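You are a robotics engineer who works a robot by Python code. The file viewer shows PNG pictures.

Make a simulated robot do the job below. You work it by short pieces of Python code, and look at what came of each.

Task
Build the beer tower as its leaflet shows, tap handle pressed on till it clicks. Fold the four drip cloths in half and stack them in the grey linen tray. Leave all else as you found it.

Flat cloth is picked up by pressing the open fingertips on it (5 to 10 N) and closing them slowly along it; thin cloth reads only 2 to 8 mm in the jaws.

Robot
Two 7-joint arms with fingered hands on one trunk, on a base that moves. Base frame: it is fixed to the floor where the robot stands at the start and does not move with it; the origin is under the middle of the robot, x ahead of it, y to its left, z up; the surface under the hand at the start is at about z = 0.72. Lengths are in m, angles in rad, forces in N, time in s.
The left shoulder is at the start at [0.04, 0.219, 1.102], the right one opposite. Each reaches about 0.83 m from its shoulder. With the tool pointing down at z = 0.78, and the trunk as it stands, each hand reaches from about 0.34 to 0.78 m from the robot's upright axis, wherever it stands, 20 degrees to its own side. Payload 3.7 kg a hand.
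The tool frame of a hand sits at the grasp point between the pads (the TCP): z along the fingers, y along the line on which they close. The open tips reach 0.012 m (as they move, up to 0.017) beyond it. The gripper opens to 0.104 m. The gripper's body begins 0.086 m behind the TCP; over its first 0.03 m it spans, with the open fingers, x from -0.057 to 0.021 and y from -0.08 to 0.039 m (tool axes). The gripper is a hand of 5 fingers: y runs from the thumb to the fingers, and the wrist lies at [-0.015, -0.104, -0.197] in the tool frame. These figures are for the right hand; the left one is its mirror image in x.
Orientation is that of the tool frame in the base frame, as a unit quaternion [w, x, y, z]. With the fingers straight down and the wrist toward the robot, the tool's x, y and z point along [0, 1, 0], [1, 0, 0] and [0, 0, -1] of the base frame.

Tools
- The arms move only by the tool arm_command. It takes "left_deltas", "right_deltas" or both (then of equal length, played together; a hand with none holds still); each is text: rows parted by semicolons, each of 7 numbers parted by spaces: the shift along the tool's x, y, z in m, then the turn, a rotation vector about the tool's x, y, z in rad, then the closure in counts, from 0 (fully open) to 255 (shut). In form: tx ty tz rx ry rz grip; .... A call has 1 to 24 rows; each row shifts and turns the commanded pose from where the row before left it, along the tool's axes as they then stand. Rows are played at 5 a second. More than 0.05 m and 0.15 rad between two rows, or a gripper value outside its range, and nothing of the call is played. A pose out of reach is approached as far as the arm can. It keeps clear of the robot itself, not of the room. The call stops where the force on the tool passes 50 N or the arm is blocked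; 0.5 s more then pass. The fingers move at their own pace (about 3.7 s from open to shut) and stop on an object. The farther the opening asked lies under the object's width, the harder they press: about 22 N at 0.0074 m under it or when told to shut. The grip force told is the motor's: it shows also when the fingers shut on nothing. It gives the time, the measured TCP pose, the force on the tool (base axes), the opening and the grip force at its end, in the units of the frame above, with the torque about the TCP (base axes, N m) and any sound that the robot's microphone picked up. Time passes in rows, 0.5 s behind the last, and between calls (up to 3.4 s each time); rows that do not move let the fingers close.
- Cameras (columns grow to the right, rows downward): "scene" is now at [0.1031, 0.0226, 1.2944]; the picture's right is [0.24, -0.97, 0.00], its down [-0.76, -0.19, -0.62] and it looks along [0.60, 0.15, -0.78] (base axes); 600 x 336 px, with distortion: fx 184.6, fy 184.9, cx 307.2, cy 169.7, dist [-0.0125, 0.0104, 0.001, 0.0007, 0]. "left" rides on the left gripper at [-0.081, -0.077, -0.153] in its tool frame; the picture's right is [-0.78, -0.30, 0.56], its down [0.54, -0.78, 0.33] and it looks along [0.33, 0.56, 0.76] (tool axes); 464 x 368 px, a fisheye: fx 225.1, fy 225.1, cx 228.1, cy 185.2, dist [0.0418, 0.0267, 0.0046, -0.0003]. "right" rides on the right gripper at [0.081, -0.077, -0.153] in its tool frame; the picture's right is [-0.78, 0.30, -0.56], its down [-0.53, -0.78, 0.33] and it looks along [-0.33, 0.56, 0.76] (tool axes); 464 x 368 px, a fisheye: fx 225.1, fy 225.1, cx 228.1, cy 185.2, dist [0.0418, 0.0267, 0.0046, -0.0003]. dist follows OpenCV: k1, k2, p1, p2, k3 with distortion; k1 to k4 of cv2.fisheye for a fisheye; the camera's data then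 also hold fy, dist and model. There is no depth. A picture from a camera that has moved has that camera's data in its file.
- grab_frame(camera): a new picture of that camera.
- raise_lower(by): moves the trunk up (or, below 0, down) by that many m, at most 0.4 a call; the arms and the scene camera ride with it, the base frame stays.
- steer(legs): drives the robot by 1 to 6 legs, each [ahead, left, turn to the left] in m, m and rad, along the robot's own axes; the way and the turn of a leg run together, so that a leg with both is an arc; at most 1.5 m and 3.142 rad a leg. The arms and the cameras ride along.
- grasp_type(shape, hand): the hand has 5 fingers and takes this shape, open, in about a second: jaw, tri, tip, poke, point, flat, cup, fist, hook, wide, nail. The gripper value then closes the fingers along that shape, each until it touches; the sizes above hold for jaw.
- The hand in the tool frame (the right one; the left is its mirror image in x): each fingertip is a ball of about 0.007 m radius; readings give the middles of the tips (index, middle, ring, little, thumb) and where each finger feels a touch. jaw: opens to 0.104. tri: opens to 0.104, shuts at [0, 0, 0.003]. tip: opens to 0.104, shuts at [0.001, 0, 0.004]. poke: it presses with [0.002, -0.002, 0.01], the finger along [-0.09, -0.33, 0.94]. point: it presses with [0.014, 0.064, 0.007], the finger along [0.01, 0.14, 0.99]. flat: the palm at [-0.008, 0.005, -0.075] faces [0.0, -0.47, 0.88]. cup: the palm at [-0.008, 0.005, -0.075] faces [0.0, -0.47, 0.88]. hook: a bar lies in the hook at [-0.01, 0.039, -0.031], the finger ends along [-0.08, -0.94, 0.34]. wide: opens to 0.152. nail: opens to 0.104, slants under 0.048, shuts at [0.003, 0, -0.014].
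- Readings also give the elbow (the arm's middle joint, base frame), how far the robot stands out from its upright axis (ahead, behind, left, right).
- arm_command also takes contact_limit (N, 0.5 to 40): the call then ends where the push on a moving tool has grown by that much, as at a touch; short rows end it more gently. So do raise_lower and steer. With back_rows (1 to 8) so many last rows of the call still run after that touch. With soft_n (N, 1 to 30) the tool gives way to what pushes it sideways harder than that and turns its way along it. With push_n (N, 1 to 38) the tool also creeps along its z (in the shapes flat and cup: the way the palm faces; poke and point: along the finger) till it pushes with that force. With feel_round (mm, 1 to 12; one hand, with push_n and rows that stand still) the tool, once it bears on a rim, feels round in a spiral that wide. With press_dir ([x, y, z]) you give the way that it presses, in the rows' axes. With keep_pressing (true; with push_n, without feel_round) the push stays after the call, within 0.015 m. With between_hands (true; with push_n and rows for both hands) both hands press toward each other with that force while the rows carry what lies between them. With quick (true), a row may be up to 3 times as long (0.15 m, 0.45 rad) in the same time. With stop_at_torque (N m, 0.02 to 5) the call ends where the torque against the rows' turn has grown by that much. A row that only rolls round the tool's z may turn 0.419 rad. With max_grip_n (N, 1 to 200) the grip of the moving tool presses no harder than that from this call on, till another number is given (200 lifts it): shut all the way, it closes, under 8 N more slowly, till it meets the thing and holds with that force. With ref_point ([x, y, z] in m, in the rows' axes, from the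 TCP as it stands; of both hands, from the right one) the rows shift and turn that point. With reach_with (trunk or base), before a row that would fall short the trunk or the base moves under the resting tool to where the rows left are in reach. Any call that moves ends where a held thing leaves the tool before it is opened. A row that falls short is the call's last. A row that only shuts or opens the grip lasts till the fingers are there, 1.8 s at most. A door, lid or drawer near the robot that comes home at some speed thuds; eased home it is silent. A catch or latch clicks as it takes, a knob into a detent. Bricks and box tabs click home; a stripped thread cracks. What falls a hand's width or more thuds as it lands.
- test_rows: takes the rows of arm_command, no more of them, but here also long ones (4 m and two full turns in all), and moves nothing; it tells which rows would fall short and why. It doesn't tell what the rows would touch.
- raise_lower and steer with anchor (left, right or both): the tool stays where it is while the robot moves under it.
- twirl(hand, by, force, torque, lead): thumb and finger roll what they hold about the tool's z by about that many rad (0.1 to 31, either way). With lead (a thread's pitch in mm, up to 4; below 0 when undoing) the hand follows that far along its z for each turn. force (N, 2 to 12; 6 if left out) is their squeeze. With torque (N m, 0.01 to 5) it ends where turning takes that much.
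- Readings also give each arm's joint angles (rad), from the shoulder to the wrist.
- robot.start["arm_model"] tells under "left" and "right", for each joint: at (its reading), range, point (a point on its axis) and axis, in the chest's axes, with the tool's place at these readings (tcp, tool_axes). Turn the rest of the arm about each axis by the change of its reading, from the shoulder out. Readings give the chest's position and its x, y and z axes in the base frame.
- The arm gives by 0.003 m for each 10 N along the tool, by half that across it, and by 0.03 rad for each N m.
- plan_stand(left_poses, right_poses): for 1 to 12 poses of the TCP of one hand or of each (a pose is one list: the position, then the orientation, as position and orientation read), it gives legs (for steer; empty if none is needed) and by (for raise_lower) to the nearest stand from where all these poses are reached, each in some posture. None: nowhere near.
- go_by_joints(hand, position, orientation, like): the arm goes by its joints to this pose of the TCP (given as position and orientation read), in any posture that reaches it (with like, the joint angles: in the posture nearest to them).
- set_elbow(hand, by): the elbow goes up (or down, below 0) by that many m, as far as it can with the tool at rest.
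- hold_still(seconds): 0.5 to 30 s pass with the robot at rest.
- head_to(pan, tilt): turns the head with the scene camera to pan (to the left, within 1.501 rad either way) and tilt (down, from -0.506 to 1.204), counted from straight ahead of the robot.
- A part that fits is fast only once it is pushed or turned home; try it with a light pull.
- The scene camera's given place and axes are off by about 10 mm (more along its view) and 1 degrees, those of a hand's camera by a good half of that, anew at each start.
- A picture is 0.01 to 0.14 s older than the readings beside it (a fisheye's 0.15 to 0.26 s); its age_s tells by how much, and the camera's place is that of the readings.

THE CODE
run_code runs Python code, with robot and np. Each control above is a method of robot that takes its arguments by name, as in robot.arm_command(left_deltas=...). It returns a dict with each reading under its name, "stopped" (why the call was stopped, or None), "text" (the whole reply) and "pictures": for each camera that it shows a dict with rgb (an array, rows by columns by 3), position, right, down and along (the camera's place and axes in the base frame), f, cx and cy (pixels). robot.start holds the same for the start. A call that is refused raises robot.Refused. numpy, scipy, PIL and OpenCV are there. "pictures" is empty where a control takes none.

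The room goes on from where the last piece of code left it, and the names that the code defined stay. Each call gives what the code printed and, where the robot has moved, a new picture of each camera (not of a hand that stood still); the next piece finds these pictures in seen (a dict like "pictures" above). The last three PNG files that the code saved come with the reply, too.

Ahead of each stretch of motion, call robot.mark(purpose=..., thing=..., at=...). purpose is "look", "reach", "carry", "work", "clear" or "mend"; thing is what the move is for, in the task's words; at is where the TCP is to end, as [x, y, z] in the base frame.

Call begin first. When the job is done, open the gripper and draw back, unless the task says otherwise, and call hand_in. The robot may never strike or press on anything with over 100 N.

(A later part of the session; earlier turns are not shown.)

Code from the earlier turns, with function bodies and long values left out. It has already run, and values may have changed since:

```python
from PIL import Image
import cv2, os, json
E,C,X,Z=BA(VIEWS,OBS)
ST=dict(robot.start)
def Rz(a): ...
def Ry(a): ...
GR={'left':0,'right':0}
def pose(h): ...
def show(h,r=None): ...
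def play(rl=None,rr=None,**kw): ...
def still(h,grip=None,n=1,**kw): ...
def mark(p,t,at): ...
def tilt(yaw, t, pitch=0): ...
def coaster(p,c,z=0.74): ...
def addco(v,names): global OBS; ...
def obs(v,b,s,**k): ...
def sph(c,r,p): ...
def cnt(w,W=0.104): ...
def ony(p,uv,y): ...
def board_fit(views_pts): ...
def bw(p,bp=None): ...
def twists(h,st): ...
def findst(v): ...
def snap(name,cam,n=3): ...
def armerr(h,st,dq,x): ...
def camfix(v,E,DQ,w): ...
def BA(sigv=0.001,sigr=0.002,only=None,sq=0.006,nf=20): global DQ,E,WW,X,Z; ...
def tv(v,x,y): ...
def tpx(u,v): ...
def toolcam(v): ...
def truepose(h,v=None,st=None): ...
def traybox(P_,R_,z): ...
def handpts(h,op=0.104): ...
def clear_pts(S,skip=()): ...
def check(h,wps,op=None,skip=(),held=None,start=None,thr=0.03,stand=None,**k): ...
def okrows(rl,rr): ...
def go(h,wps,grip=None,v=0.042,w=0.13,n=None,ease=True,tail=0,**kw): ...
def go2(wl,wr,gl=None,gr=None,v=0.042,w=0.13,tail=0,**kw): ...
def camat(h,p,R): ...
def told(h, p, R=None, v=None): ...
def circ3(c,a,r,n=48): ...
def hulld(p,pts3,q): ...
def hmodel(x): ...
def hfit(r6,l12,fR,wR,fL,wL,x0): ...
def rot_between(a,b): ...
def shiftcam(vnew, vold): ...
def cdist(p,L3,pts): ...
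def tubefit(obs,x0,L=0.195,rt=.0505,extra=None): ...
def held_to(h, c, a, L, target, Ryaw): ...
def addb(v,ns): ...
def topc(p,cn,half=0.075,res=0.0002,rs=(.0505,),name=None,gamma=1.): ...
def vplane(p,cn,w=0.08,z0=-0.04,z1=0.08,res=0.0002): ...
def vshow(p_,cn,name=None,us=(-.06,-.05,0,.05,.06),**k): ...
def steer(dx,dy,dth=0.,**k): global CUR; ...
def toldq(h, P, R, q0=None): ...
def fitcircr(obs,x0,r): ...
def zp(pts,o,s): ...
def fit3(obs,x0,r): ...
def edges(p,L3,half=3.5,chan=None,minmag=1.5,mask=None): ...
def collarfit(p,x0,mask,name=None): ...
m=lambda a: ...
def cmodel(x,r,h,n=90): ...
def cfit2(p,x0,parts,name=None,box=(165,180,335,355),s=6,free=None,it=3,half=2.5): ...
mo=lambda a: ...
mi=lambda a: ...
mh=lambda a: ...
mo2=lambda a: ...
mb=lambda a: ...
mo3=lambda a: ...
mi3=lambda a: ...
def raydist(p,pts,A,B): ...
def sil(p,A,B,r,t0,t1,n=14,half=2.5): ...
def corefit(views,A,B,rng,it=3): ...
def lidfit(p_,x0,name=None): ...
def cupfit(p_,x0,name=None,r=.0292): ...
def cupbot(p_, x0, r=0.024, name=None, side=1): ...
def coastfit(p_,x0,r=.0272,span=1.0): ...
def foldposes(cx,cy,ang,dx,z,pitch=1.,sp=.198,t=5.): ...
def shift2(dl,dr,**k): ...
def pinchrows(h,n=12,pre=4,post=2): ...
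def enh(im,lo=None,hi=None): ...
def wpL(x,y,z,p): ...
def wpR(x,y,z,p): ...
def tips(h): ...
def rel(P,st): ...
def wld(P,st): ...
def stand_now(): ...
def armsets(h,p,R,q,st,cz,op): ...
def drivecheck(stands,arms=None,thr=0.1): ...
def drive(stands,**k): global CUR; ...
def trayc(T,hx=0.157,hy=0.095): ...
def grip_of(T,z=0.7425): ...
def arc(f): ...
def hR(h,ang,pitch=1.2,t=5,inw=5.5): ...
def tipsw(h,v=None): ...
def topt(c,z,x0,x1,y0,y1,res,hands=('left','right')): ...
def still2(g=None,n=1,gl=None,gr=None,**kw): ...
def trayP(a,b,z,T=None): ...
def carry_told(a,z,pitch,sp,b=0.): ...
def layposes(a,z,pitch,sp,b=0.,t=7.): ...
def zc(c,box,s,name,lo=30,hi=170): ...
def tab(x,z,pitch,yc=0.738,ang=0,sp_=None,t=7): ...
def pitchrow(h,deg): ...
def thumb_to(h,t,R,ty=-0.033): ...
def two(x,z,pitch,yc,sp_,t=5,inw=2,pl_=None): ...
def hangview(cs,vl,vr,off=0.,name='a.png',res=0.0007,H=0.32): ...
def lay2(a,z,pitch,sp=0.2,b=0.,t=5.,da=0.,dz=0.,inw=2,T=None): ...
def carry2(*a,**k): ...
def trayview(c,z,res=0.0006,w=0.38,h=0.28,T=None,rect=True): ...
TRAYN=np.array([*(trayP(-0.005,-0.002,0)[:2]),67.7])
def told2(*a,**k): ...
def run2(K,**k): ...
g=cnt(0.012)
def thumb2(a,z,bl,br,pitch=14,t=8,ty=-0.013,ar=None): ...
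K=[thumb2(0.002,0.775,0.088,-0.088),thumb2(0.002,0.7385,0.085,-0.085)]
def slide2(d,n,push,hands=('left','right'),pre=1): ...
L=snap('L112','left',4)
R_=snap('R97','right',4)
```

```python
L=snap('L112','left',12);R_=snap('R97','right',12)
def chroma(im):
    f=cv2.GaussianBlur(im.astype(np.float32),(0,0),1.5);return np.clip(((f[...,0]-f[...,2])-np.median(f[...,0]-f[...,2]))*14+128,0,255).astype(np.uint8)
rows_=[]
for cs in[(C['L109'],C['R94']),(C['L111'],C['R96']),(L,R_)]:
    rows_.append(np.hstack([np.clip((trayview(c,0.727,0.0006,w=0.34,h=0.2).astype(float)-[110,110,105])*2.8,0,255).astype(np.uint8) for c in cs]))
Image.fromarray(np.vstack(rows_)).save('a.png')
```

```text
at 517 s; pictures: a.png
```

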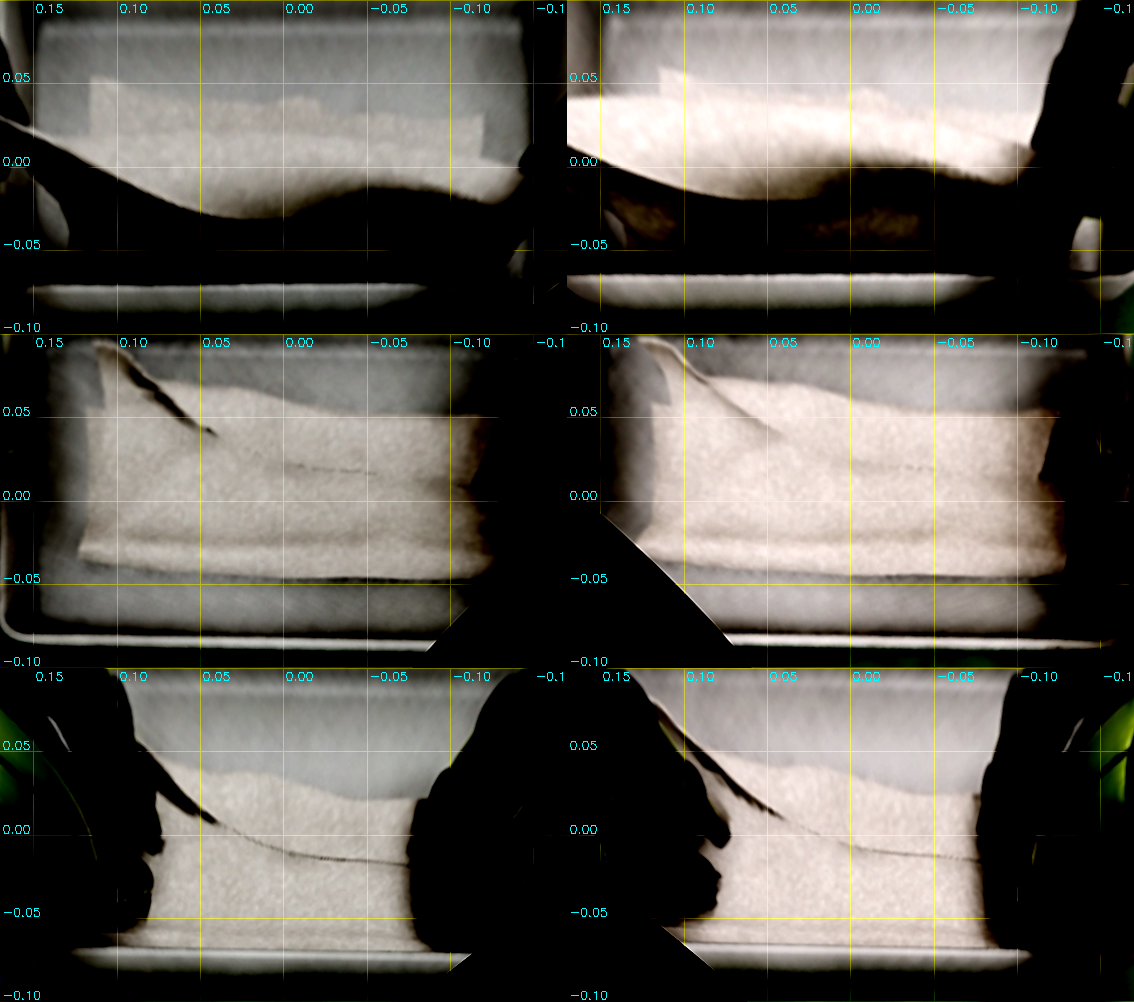

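```python
mark('mend','white drip cloth',trayP(0.02,0,0.79))
pl,Rl=pose('left');pr,Rr=pose('right')
o=told2(0.015,0.80,5,sp=0.215)
g=cnt(0.035)
r=go2([(pl+[0,0,0.025],Rl),o['left']],[(pr+[0,0,0.025],Rr),o['right']],gl=g,gr=g,v=0.02,tail=1)
L=snap('L113','left',8);R_=snap('R98','right',8);S=snap('S62','scene',4)
Image.fromarray(np.hstack([trayview(c,0.728,0.0005,w=0.34,h=0.22) for c in(L,R_)])).save('a.png')
zc(R_,(0,40,240,300),4,'b.png',70,210);zc(L,(200,60,464,320),4,'c.png',70,200)
```

```text
left p [0.8588 0.645  0.7991] F [0.3, 0.2, 0.9] T [0.03, 0.1, -0.05] open 0.0362 gf 0.1 elbow [0.625, 0.9879, 0.9689] q [0.679, 0.173, -0.756, 1.258, 0.112, -1.072, 0.812] t 518.7
right p [0.7812 0.451  0.7967] F [-0.5, 0.2, 0.0] T [-0.04, -0.07, -0.03] open 0.0355 gf 0.1 elbow [0.3622, 0.491, 0.9848] q [0.719, 0.302, -0.675, 1.155, 0.464, -0.897, 0.375] t 518.7
    left joints allow a turn about the tool's z of: [1.571, -1.222]
    right joints allow a turn about the tool's z of: [1.396, -1.047]
at 519 s; pictures: scene, right, left, a.png, b.png, c.png
```

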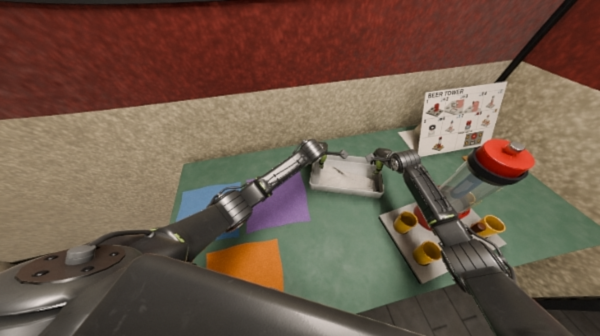

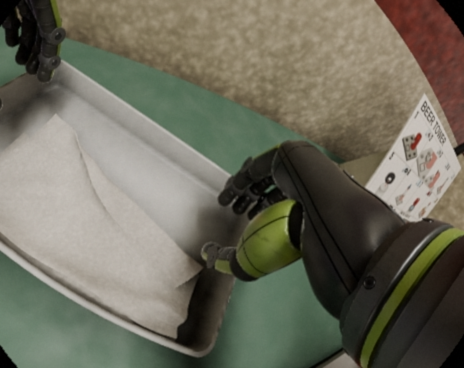

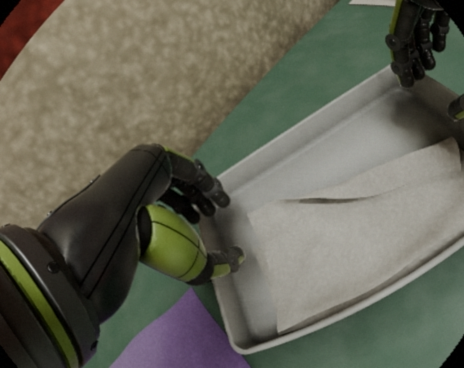

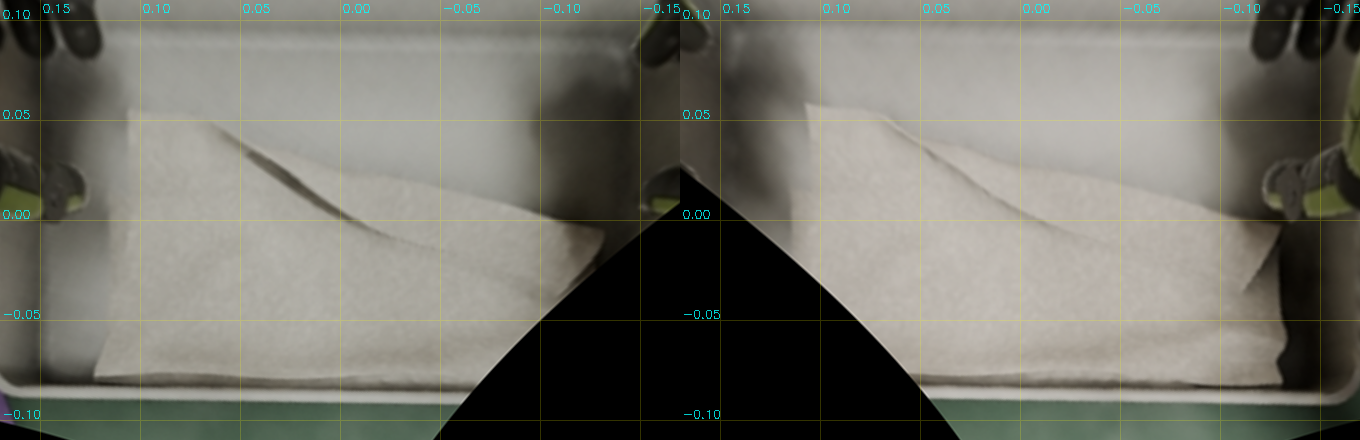

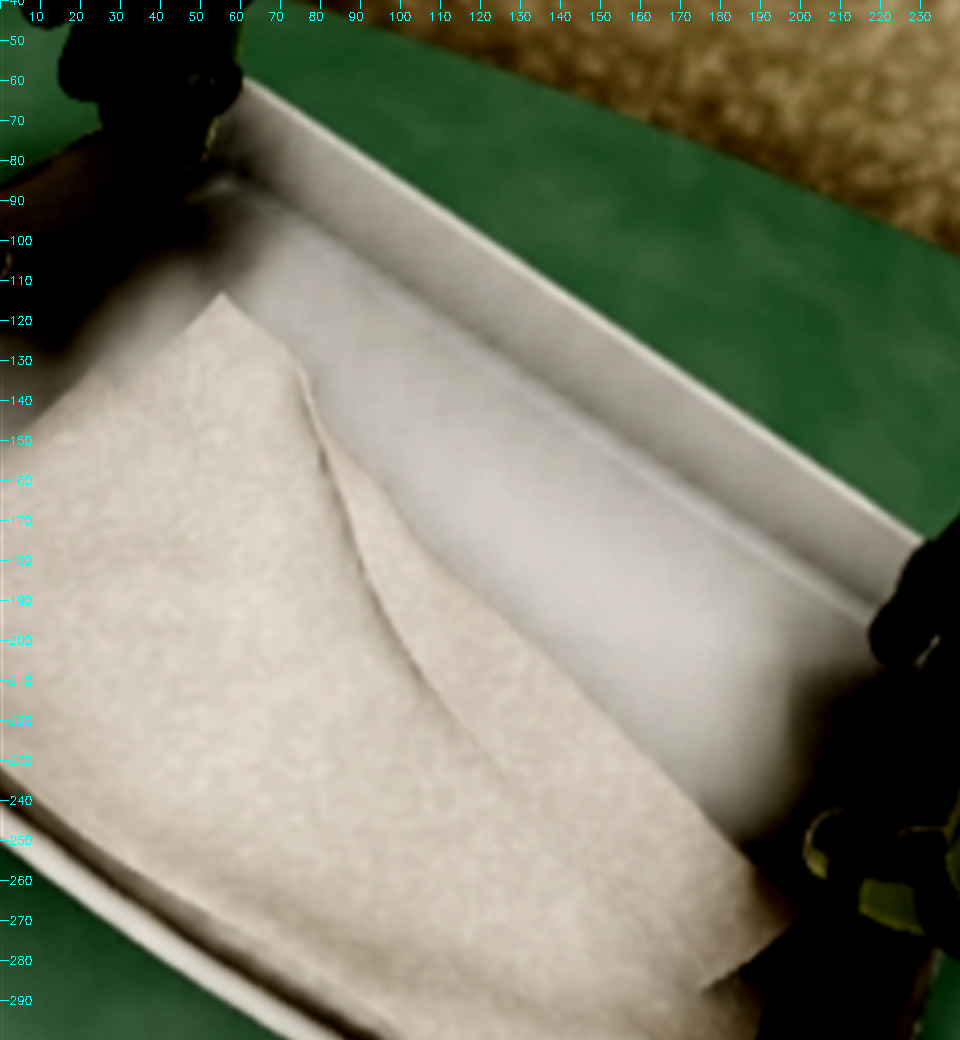

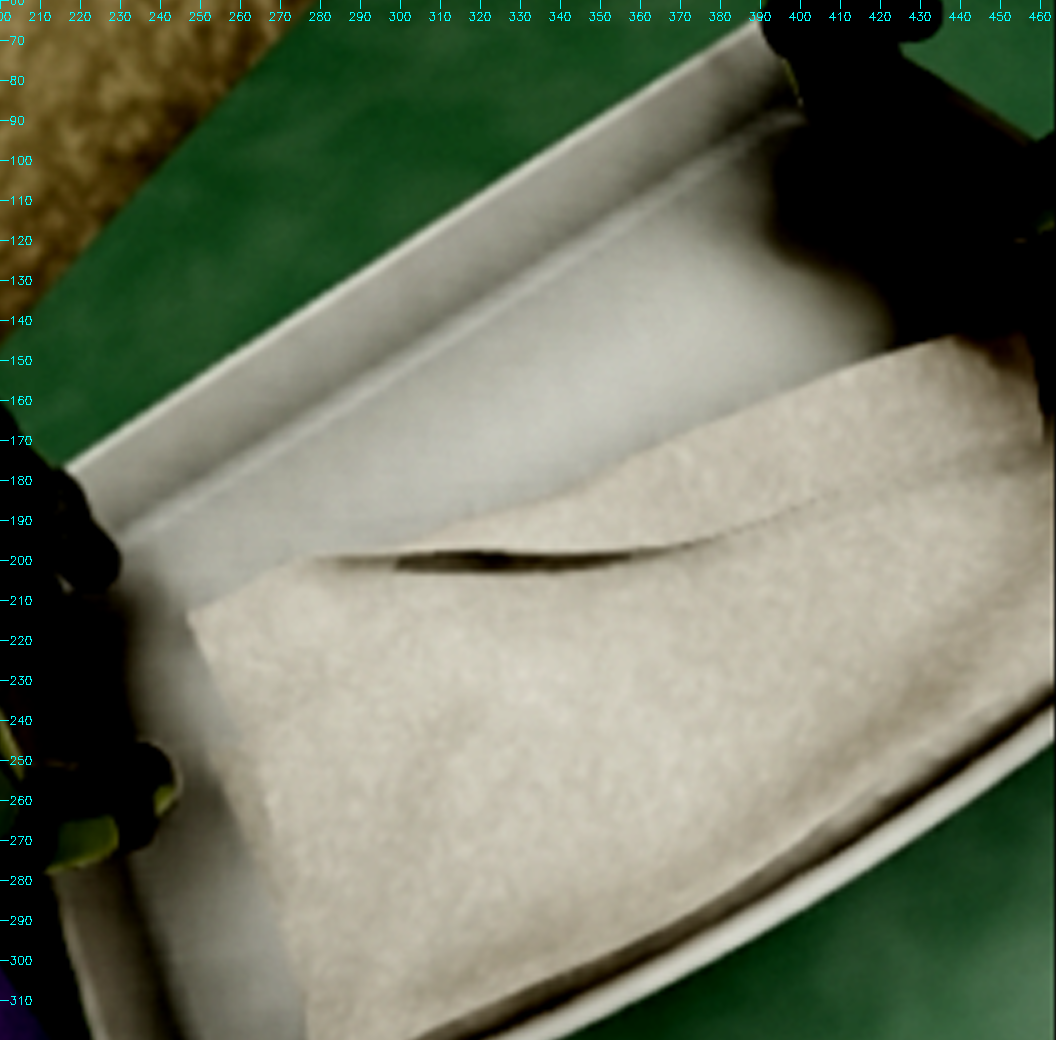

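```python
g=cnt(0.004)
K=[told2(-0.045,0.775,0,sp=0.186,t=7),told2(-0.052,0.7405,0,sp=0.184,t=7)]
r=run2(K,gl=g,gr=g,v=0.018)
r=still2(n=3,push_n=4)
r=slide2([0.04,0,0],6,3.0,pre=2)
g=cnt(0.034)
pl,Rl=pose('left');pr,Rr=pose('right');o=told2(-0.03,0.765,0,sp=0.184,t=6)
r=go2([(pl+[0,0,0.018],Rl),o['left']],[(pr+[0,0,0.018],Rr),o['right']],gl=[cnt(0.004)]*2+[g]*10,gr=[cnt(0.004)]*2+[g]*10,v=0.012,tail=2)
L=snap('L114','left',5);R_=snap('R99','right',5)
def trayt(c,z,res=0.0005,w=0.34,h=0.22,hands=('left','right')):
    im=trayview(c,z,res,w,h).copy()
    for hh in hands:
        for t in tipsw(hh):
            v=Rz(90-TRAYN[2])@(t-[TRAYN[0],TRAYN[1],0]);cv2.circle(im,(int((w/2-v[1])/res),int((h/2-v[0])/res)),int(0.007/res),(255,0,255),1)
    return im
Image.fromarray(np.hstack([trayt(c,0.73) for c in(L,R_)])).save('a.png')
```

```text
left p [0.7916 0.6546 0.7429] F [0.4, 0.2, 1.1] T [0.05, 0.09, -0.05] open 0.003 gf 0.0 elbow [0.5919, 1.006, 0.9411] q [0.529, 0.175, -0.791, 1.339, 0.073, -1.07, 0.899] t 520.8
right p [0.7258 0.4913 0.7408] F [0.2, 0.5, 0.9] T [-0.03, -0.02, 0.02] open 0.005 gf 0.0 elbow [0.3201, 0.502, 0.9539] q [0.548, 0.339, -0.681, 1.292, 0.428, -0.923, 0.45] t 520.8
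    right_touch: [-, -, -, [-0.053, 0.0207, -0.0305], -]
    left joints allow a turn about the tool's z of: [1.745, -1.222]
    right joints allow a turn about the tool's z of: [1.745, -1.222]
left p [0.792  0.6549 0.7408] F [0.2, 0.0, 1.4] T [0.08, 0.08, -0.02] open 0.003 gf 0.2 elbow [0.5909, 1.0061, 0.941] q [0.529, 0.173, -0.791, 1.33, 0.072, -1.061, 0.899] t 521.7
right p [0.7263 0.492  0.7394] F [-0.1, 1.7, 3.5] T [-0.18, -0.05, 0.01] open 0.0057 gf 0.1 elbow [0.3202, 0.5031, 0.954] q [0.548, 0.335, -0.681, 1.285, 0.422, -0.916, 0.45] t 521.7
    left_mean force: [0.37, -0.05, 1.28]
    right_mean force: [0.25, 1.42, 2.35]
    right_touch: [-, -, -, [-0.0538, 0.0207, -0.0315], -]
    left joints allow a turn about the tool's z of: [1.745, -1.222]
    right joints allow a turn about the tool's z of: [1.745, -1.222]
left p [0.8295 0.6387 0.7397] F [0.1, 0.2, 3.6] T [0.08, 0.12, -0.05] open 0.0032 gf 0.0 elbow [0.6069, 0.9779, 0.9578] q [0.63, 0.119, -0.771, 1.126, 0.119, -0.972, 0.84] t 523.9
right p [0.7635 0.4777 0.7399] F [-0.2, 2.6, 3.2] T [-0.11, -0.03, 0.02] open 0.0055 gf 0.0 elbow [0.36, 0.5091, 0.9709] q [0.665, 0.255, -0.686, 1.061, 0.473, -0.853, 0.365] t 523.9
    right_touch: [-, -, -, [-0.0548, 0.0213, -0.0316], -]
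    left joints allow a turn about the tool's z of: [1.396, -1.047]
    right joints allow a turn about the tool's z of: [1.222, -0.873]
left p [0.8119 0.6469 0.766 ] F [0.3, 0.1, 1.0] T [0.05, 0.07, -0.04] open 0.032 gf 0.0 elbow [0.6049, 0.9933, 0.9521] q [0.597, 0.157, -0.766, 1.306, 0.117, -1.114, 0.843] t 525.6
right p [0.7459 0.481  0.7626] F [0.0, -0.1, 0.0] T [0.01, -0.01, 0.0] open 0.0338 gf 0.0 elbow [0.3399, 0.4989, 0.9659] q [0.621, 0.314, -0.674, 1.244, 0.449, -0.963, 0.422] t 525.6
    left_mean force: [0.39, 0.21, 1.16]
    right_mean force: [-0.27, 0.0, -0.08]
    left joints allow a turn about the tool's z of: [1.571, -1.396]
    right joints allow a turn about the tool's z of: [1.571, -1.222]
at 526 s; pictures: scene, right, left, a.png
```

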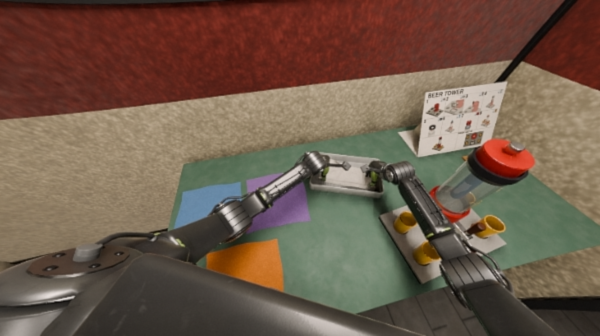

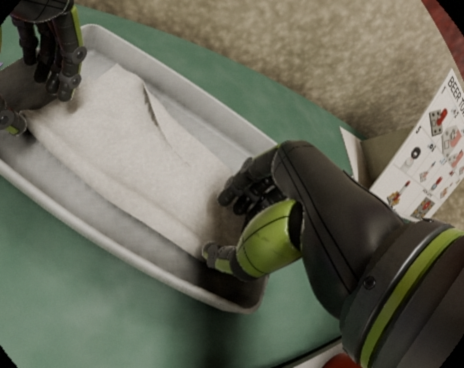

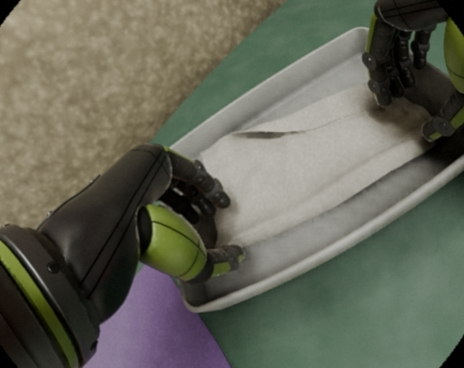

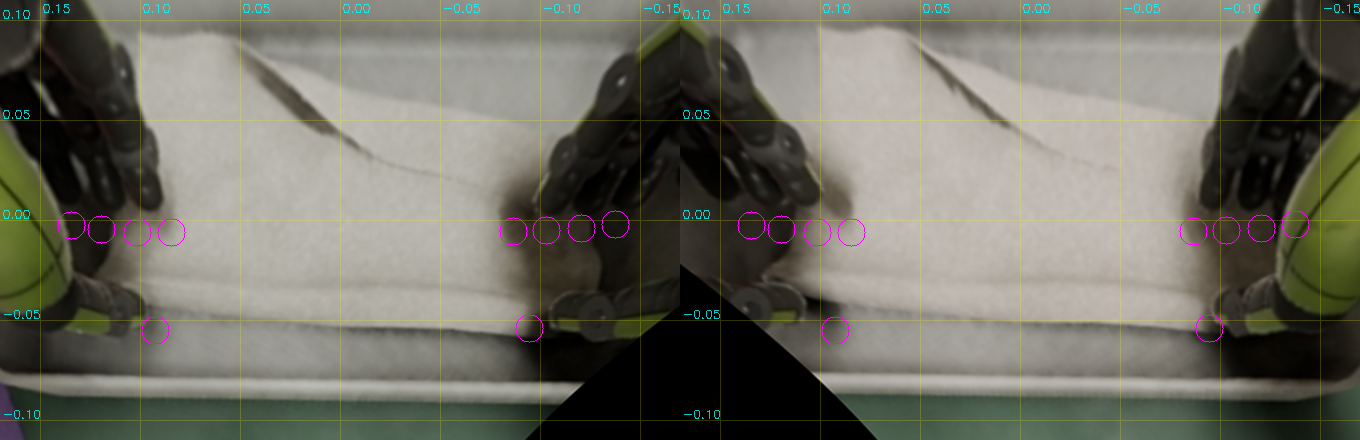

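```python
o={'left':told2(-0.030,0.7375,0,sp=0.186,t=7,inw=4)['left'],'right':told2(-0.041,0.7375,-3,sp=0.166,t=6,inw=4)['right']}
print(np.linalg.norm(camat('left',*o['left'])['position']-camat('right',*o['right'])['position']))
o1={h:(o[h][0]+[0,0,0.016],o[h][1]) for h in o}
mark('reach','white drip cloth',trayP(-0.035,0,0.7375))
r=run2([o1,o],v=0.012)
r=still2(n=3,push_n=4)
r=still2(255,n=7,push_n=4,max_grip_n=14)
L=snap('L115','left',3);R_=snap('R100','right',3)
Image.fromarray(np.hstack([L['rgb'],R_['rgb']]).astype(np.uint8)).resize((1392,552)).save('b.png')
print(ST['left_fingertips'],ST['right_fingertips'])
```

```text
0.05886524698948631
left p [0.8119 0.6479 0.7405] F [0.1, -0.1, 1.4] T [0.09, 0.05, -0.01] open 0.032 gf 0.0 elbow [0.6009, 0.993, 0.9499] q [0.583, 0.154, -0.773, 1.23, 0.129, -1.014, 0.813] t 527.1
right p [0.7396 0.4949 0.7398] F [0.2, -0.3, 2.7] T [-0.05, -0.07, -0.01] open 0.034 gf 0.0 elbow [0.3439, 0.5061, 0.9629] q [0.618, 0.288, -0.695, 1.185, 0.475, -0.953, 0.375] t 527.1
    left joints allow a turn about the tool's z of: [1.396, -1.222]
    right joints allow a turn about the tool's z of: [1.396, -1.047]
left p [0.8121 0.6478 0.7397] F [0.4, 0.3, 2.5] T [0.03, 0.05, -0.04] open 0.0328 gf 0.0 elbow [0.6009, 0.993, 0.9499] q [0.583, 0.15, -0.773, 1.222, 0.127, -1.009, 0.813] t 528.2
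right p [0.7405 0.4947 0.7405] F [-0.5, -0.1, 4.4] T [-0.05, -0.12, -0.01] open 0.033 gf 0.1 elbow [0.345, 0.507, 0.964] q [0.62, 0.286, -0.696, 1.182, 0.473, -0.949, 0.375] t 528.2
    left_mean force: [0.44, -0.05, 2.43]
    right_mean force: [-0.29, -0.63, 4.05]
    left joints allow a turn about the tool's z of: [1.396, -1.222]
    right joints allow a turn about the tool's z of: [1.396, -1.047]
left p [0.812  0.6475 0.7398] F [-1.2, -0.8, 4.4] T [0.07, 0.06, -0.02] open 0.0 gf 14.0 elbow [0.601, 0.992, 0.95] q [0.585, 0.15, -0.771, 1.22, 0.131, -1.007, 0.812] t 531.5
right p [0.74   0.4959 0.7386] F [0.8, 1.2, 4.0] T [0.0, -0.03, 0.01] open 0.0 gf 14.1 elbow [0.345, 0.5071, 0.9631] q [0.62, 0.283, -0.696, 1.176, 0.475, -0.948, 0.374] t 531.5
    left_mean force: [-0.61, -0.59, 4.03]
    right_mean force: [0.57, 1.15, 3.66]
    left joints allow a turn about the tool's z of: [1.396, -1.222]
    right joints allow a turn about the tool's z of: [1.571, -1.047]
[[-0.0057, 0.0061, 0.0048], [0.0112, 0.0027, 0.004], [0.0279, -0.0002, 0.0002], [0.0416, 0.0002, -0.0117], [-0.0011, -0.0088, 0.0039]] [[0.0046, 0.0048, 0.0033], [-0.0112, 0.0032, 0.0025], [-0.0274, -0.0002, -0.0007], [-0.0429, 0.0017, -0.0122], [0.0001, -0.0106, 0.0044]]
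at 532 s; pictures: scene, right, left, b.png
```

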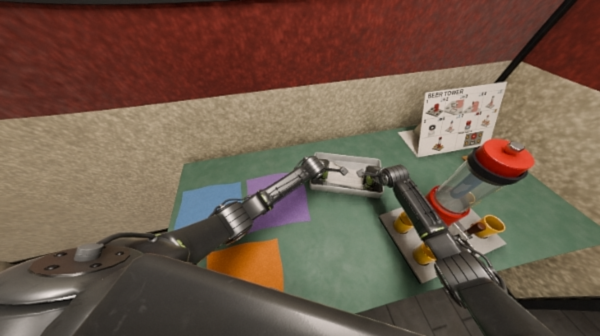

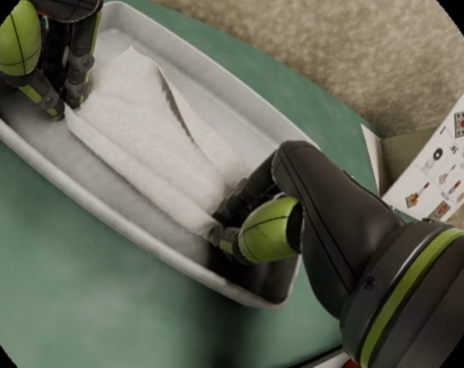

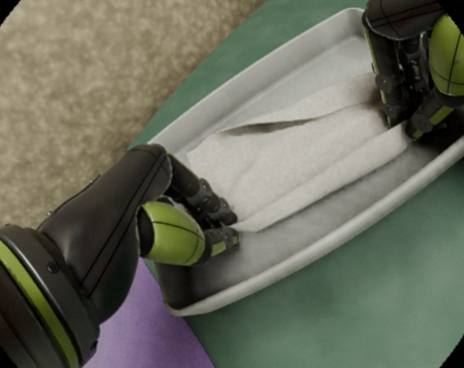

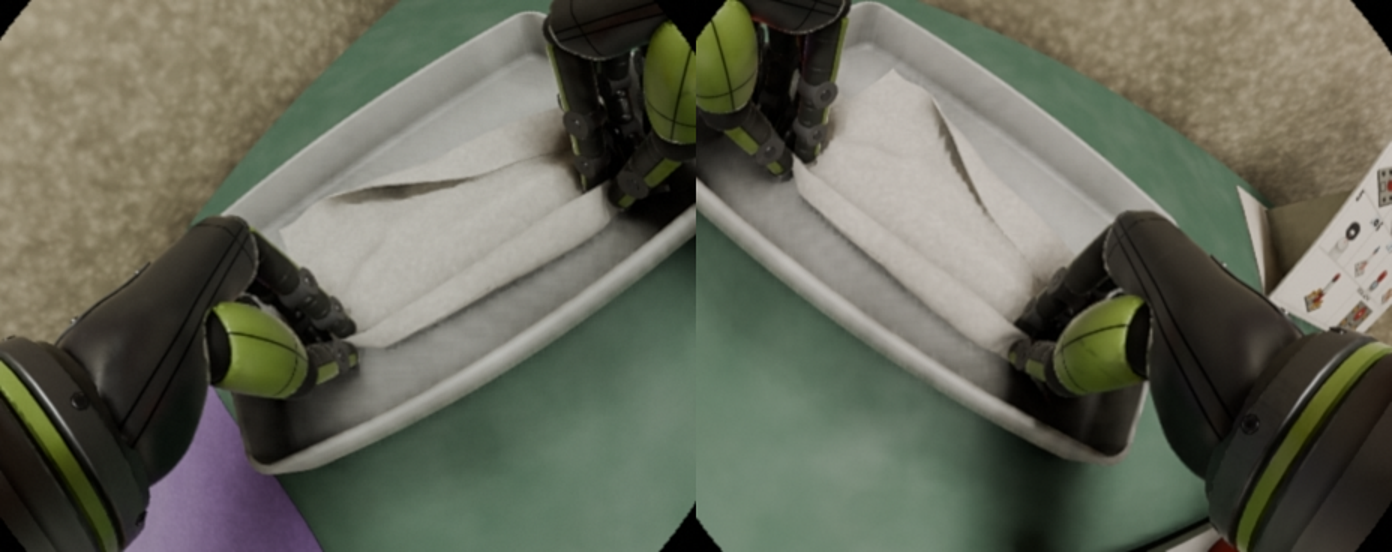

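```python
pl,Rl=pose('left');pr,Rr=pose('right');sp=np.linalg.norm(truepose('left')[0]-truepose('right')[0]);print(sp)
mark('carry','white drip cloth',trayP(-0.02,0,0.905))
K=[told2(-0.02,0.79,3,sp=sp,b=0.005,t=7,inw=4),told2(0.0,0.85,8,sp=sp+0.002,b=0.005,t=7,inw=4),told2(-0.01,0.905,15,sp=sp+0.002,b=0.005,t=7,inw=4)]
r=go2([(pl+[0,0,0.012],Rl)]+[k['left'] for k in K],[(pr+[0,0,0.012],Rr)]+[k['right'] for k in K],v=0.016,tail=2)
L=snap('L116','left',5);R_=snap('R101','right',5);S=snap('S63','scene',5)
hangview([L,R_,S],'L116','R101',0.01,'a.png',H=0.22)
Image.fromarray(np.hstack([L['rgb'],R_['rgb']]).astype(np.uint8)).resize((1392,552)).save('b.png')
```

```text
0.17515929729553548
left p [0.8304 0.6417 0.9059] F [0.3, 0.3, 1.2] T [0.0, 0.16, -0.12] open 0.0 gf 13.8 elbow [0.6271, 1.0078, 0.9661] q [0.654, 0.234, -0.733, 1.66, 0.04, -1.258, 0.829] t 534.8
right p [0.768  0.4817 0.9017] F [-0.1, 0.8, -0.1] T [-0.04, -0.03, -0.06] open 0.0 gf 13.7 elbow [0.3319, 0.4779, 0.9763] q [0.648, 0.384, -0.593, 1.597, 0.396, -1.059, 0.469] t 534.8
    left_mean force: [0.21, 0.01, 1.08]
    right_mean force: [-0.12, 0.76, -0.18]
    left joints allow a turn about the tool's z of: [2.618, -1.396]
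    right joints allow a turn about the tool's z of: [2.443, -1.92]
at 536 s; pictures: scene, right, left, a.png, b.png
```

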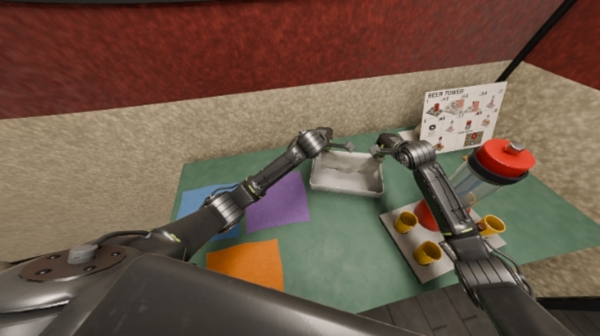

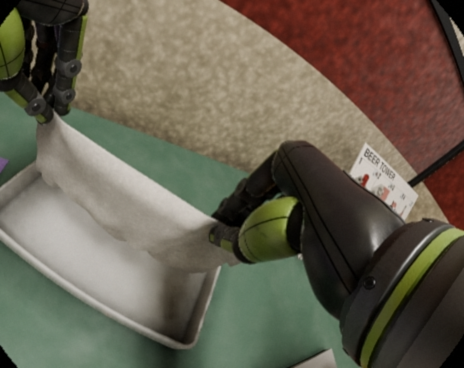

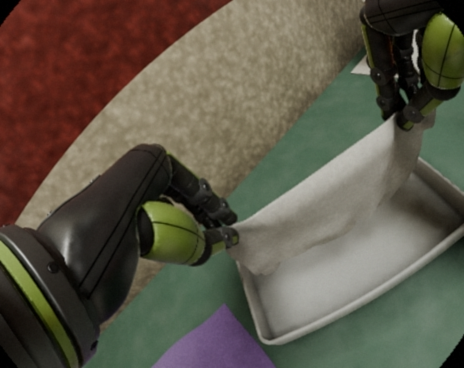

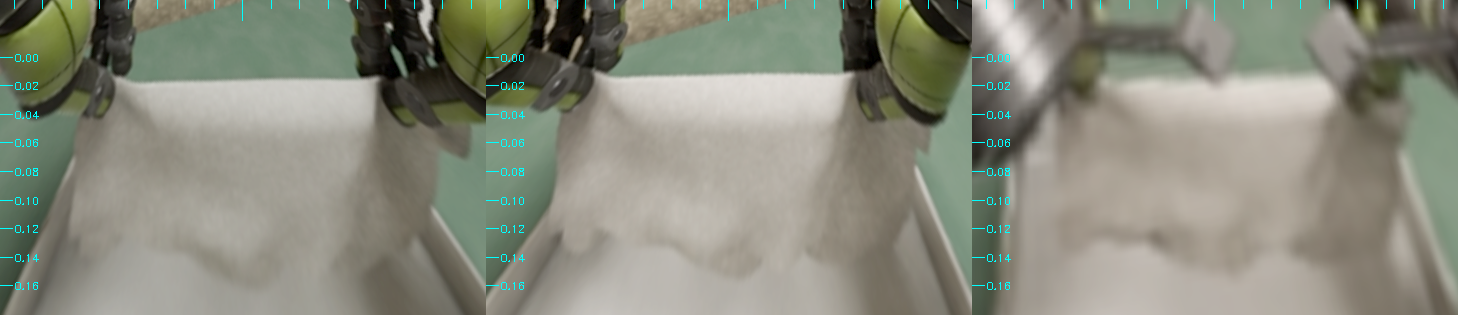

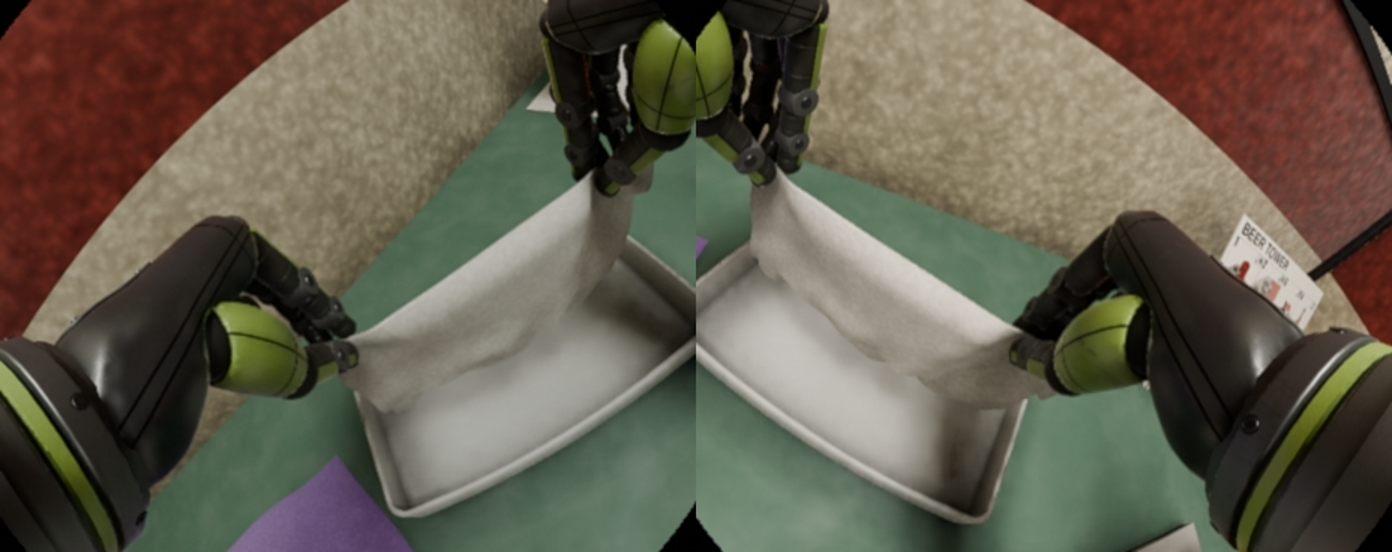

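```python
L=snap('L116','left',14);R_=snap('R101','right',14);S=snap('S63','scene',14)
zc(L,(215,105,445,295),4.8,'a.png',70,190);zc(R_,(20,105,250,290),4.8,'b.png',70,200);zc(S,(305,135,395,195),11,'c.png',90,220)
```

```text
at 536 s; pictures: a.png, b.png, c.png
```

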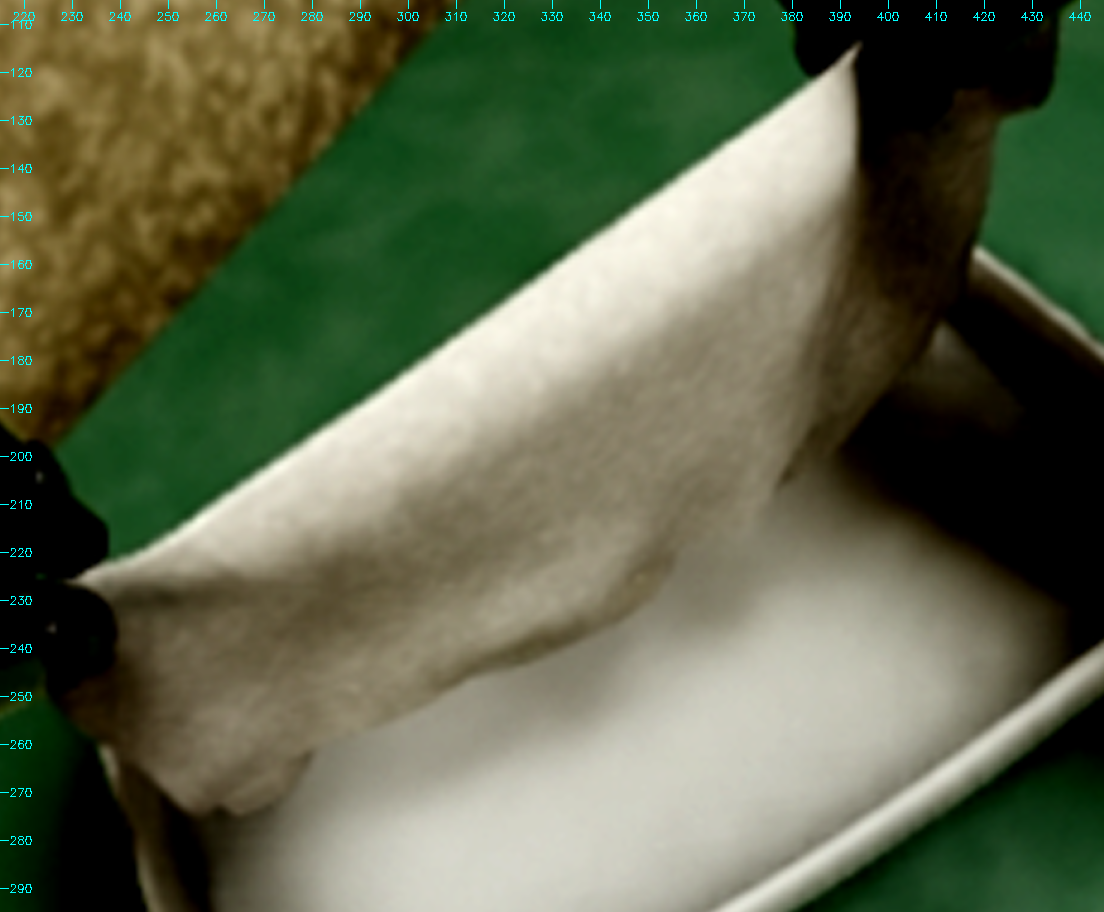

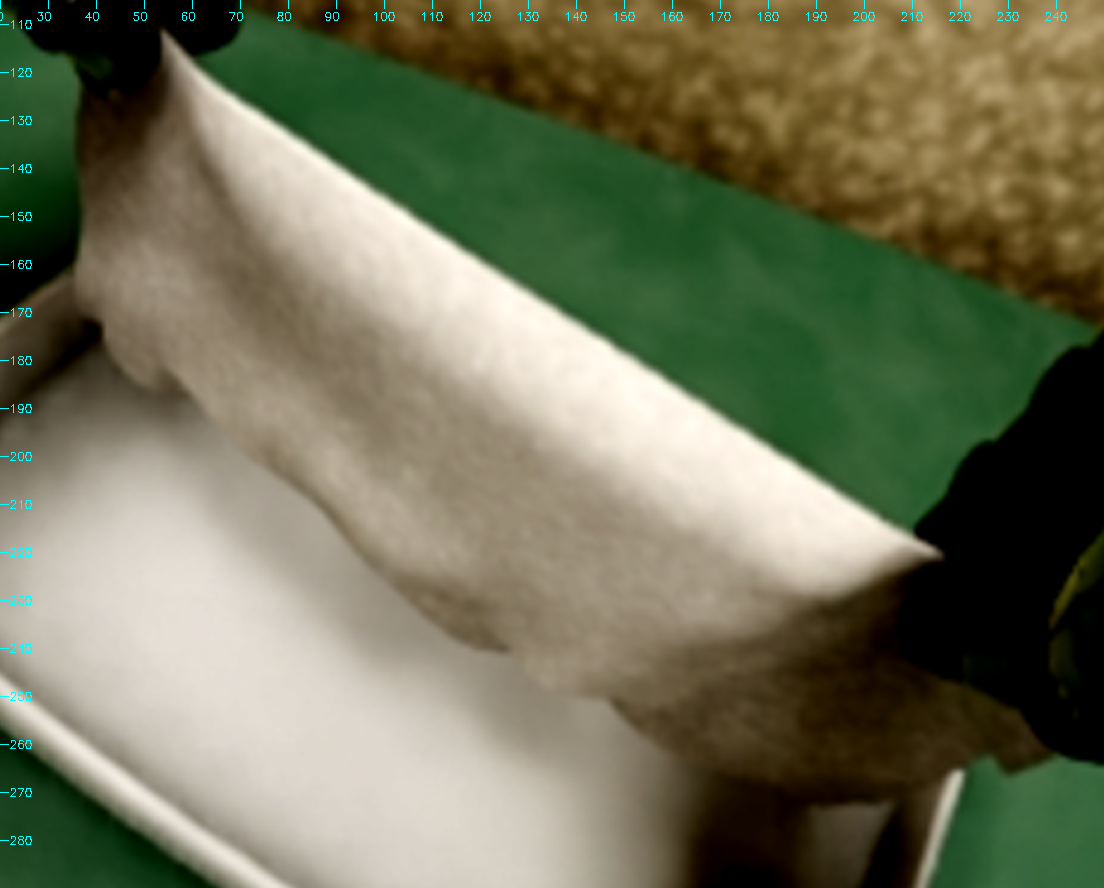

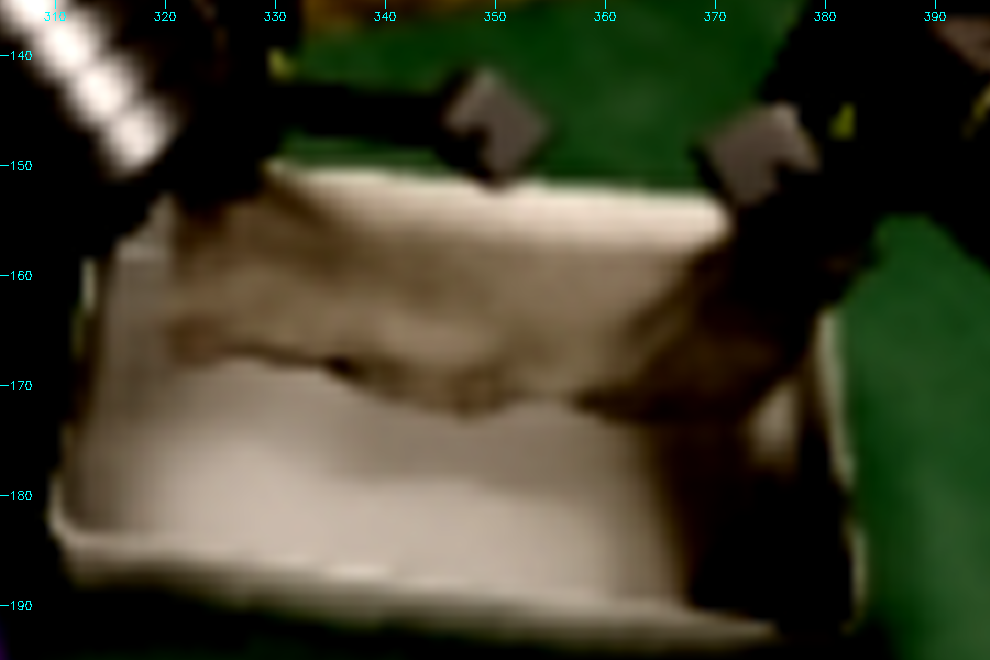

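```python
kw=dict(sp=sp+0.002,b=0.007,t=7,inw=4)
K=[told2(-0.062,0.872,10,**kw),told2(-0.062,0.838,6,**kw),told2(-0.025,0.818,2,**kw),told2(0.01,0.787,0,**kw),told2(0.03,0.753,-2,**kw)]
mark('work','white drip cloth',trayP(0.03,0,0.753))
r=run2(K,v=0.014,tail=1)
L=snap('L117','left',6);R_=snap('R102','right',6)
def enh2(im,lo=90,g=2.2): return np.clip((im.astype(float)-lo)*g,0,255).astype(np.uint8)
Image.fromarray(np.hstack([enh2(trayview(c,0.728,0.0005,w=0.34,h=0.22)) for c in(L,R_)])).save('a.png')
Image.fromarray(np.hstack([L['rgb'],R_['rgb']]).astype(np.uint8)).resize((1392,552)).save('b.png')
```

```text
left p [0.8704 0.6271 0.7562] F [0.0, -0.7, 1.1] T [0.06, 0.08, -0.04] open 0.0 gf 13.7 elbow [0.6279, 0.95, 0.9861] q [0.761, 0.072, -0.719, 0.918, 0.251, -0.916, 0.661] t 539.8
right p [0.8056 0.4689 0.753 ] F [-0.2, 0.4, -0.1] T [0.04, -0.08, 0.0] open 0.0 gf 13.8 elbow [0.415, 0.5222, 1.0059] q [0.84, 0.133, -0.665, 0.747, 0.581, -0.82, 0.187] t 539.8
    left joints allow a turn about the tool's z of: [0.873, -0.873]
    right joints allow a turn about the tool's z of: [0.873, -0.349]
at 540 s; pictures: scene, right, left, a.png, b.png
```

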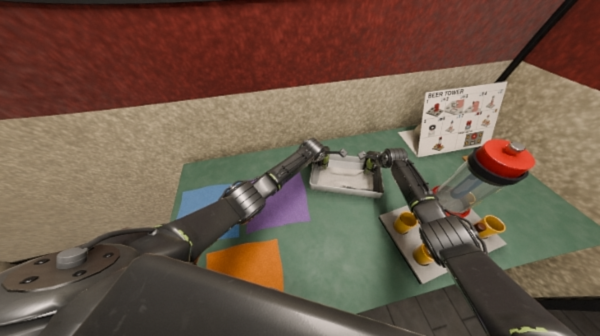

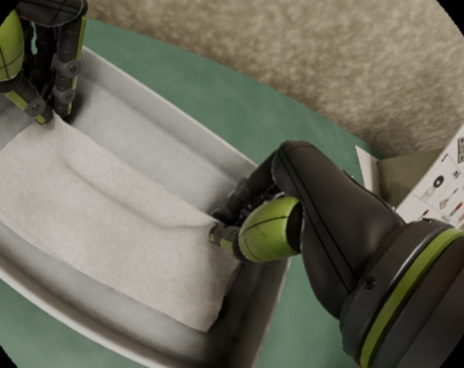

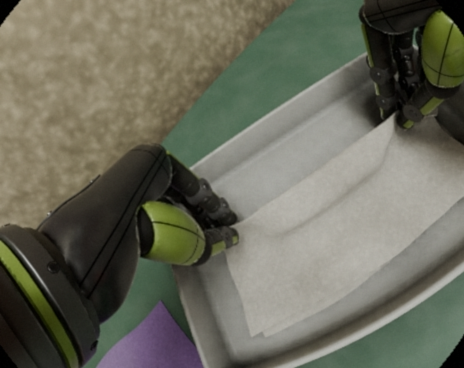

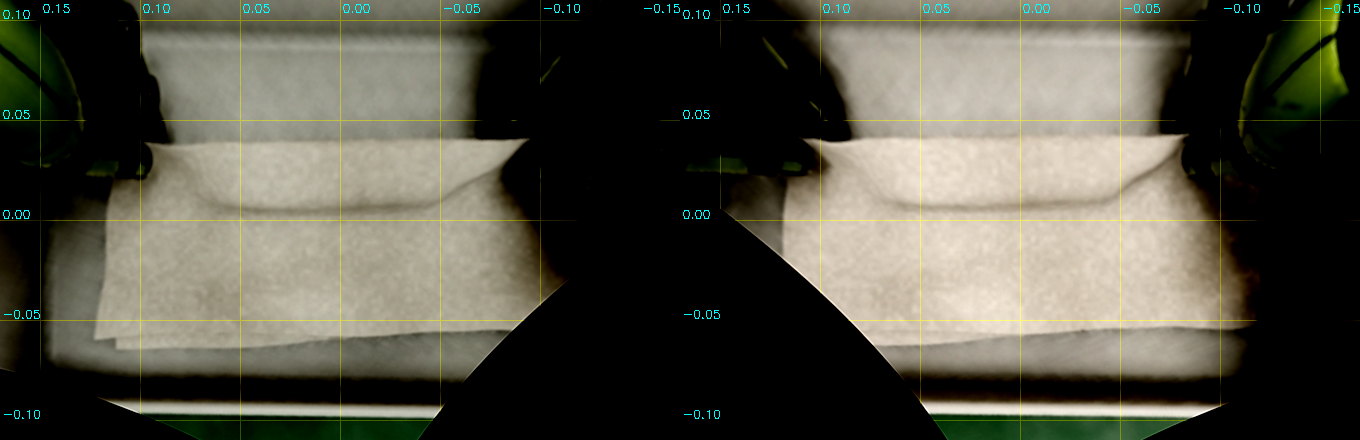

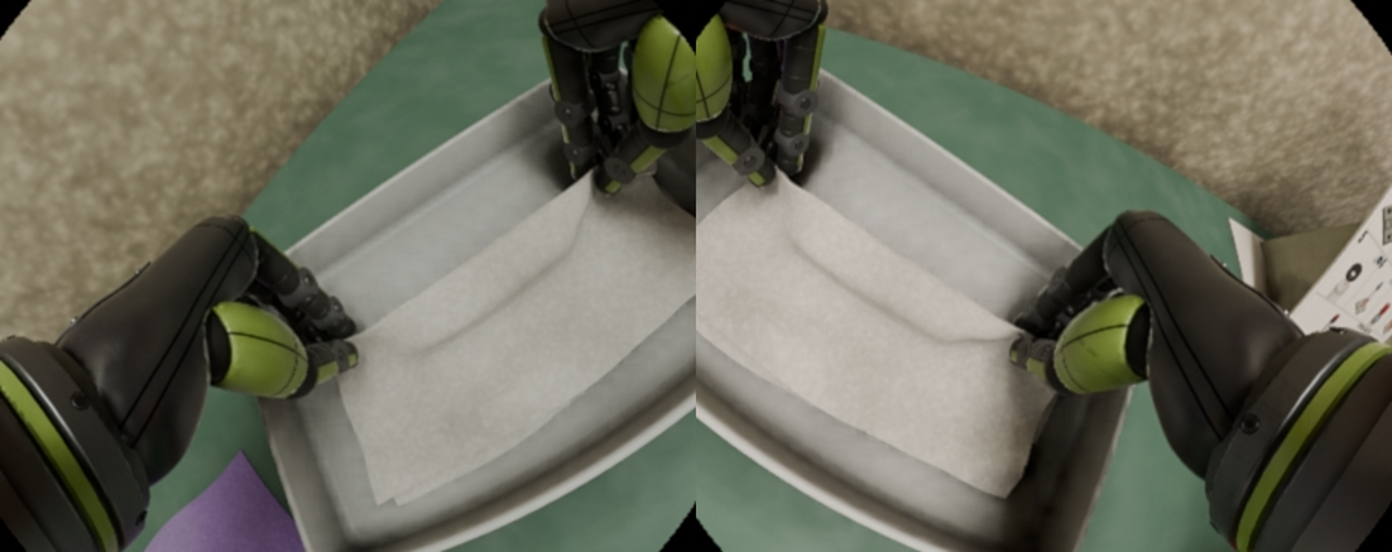

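```python
g=cnt(0.022)
mark('clear','white drip cloth',trayP(-0.03,0,0.85))
r=run2([told2(0.04,0.756,-2,**kw)],gl=g,gr=g,tail=3)
r=run2([told2(0.045,0.785,0,**kw),told2(-0.01,0.85,8,sp=0.215)],v=0.025,tail=1)
L=snap('L118','left',6);R_=snap('R103','right',6);S=snap('S64','scene',6)
Image.fromarray(np.hstack([enh2(trayview(c,0.728,0.0005,w=0.34,h=0.22),80,2.0) for c in(L,R_)])).save('a.png')
Image.fromarray(np.hstack([L['rgb'],R_['rgb']]).astype(np.uint8)).resize((1392,552)).save('b.png')
```

```text
left p [0.8797 0.6236 0.7578] F [0.3, 0.1, 0.8] T [0.03, 0.06, -0.04] open 0.023 gf 0.1 elbow [0.633, 0.939, 0.9962] q [0.805, 0.047, -0.714, 0.836, 0.272, -0.902, 0.634] t 541.9
right p [0.8153 0.4658 0.7576] F [-0.4, -0.2, -0.2] T [0.03, -0.08, 0.01] open 0.02 gf 0.1 elbow [0.426, 0.526, 1.015] q [0.878, 0.108, -0.66, 0.675, 0.592, -0.799, 0.166] t 541.9
    left_mean force: [0.19, -0.17, 0.83]
    right_mean force: [-0.1, -0.07, -0.12]
    left joints allow a turn about the tool's z of: [0.698, -0.698]
    right joints allow a turn about the tool's z of: [0.873, -0.349]
left p [0.8361 0.6531 0.8532] F [0.5, 0.1, 0.7] T [0.04, 0.1, -0.05] open 0.023 gf 0.1 elbow [0.624, 1.005, 0.9651] q [0.649, 0.22, -0.745, 1.52, 0.079, -1.246, 0.843] t 544.3
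right p [0.7568 0.4616 0.8502] F [-0.2, 0.0, -0.2] T [-0.01, -0.04, -0.03] open 0.02 gf 0.0 elbow [0.332, 0.477, 0.9779] q [0.653, 0.389, -0.634, 1.463, 0.414, -1.045, 0.466] t 544.3
    left joints allow a turn about the tool's z of: [2.094, -1.745]
    right joints allow a turn about the tool's z of: [1.92, -1.571]
at 544 s; pictures: scene, right, left, a.png, b.png
```

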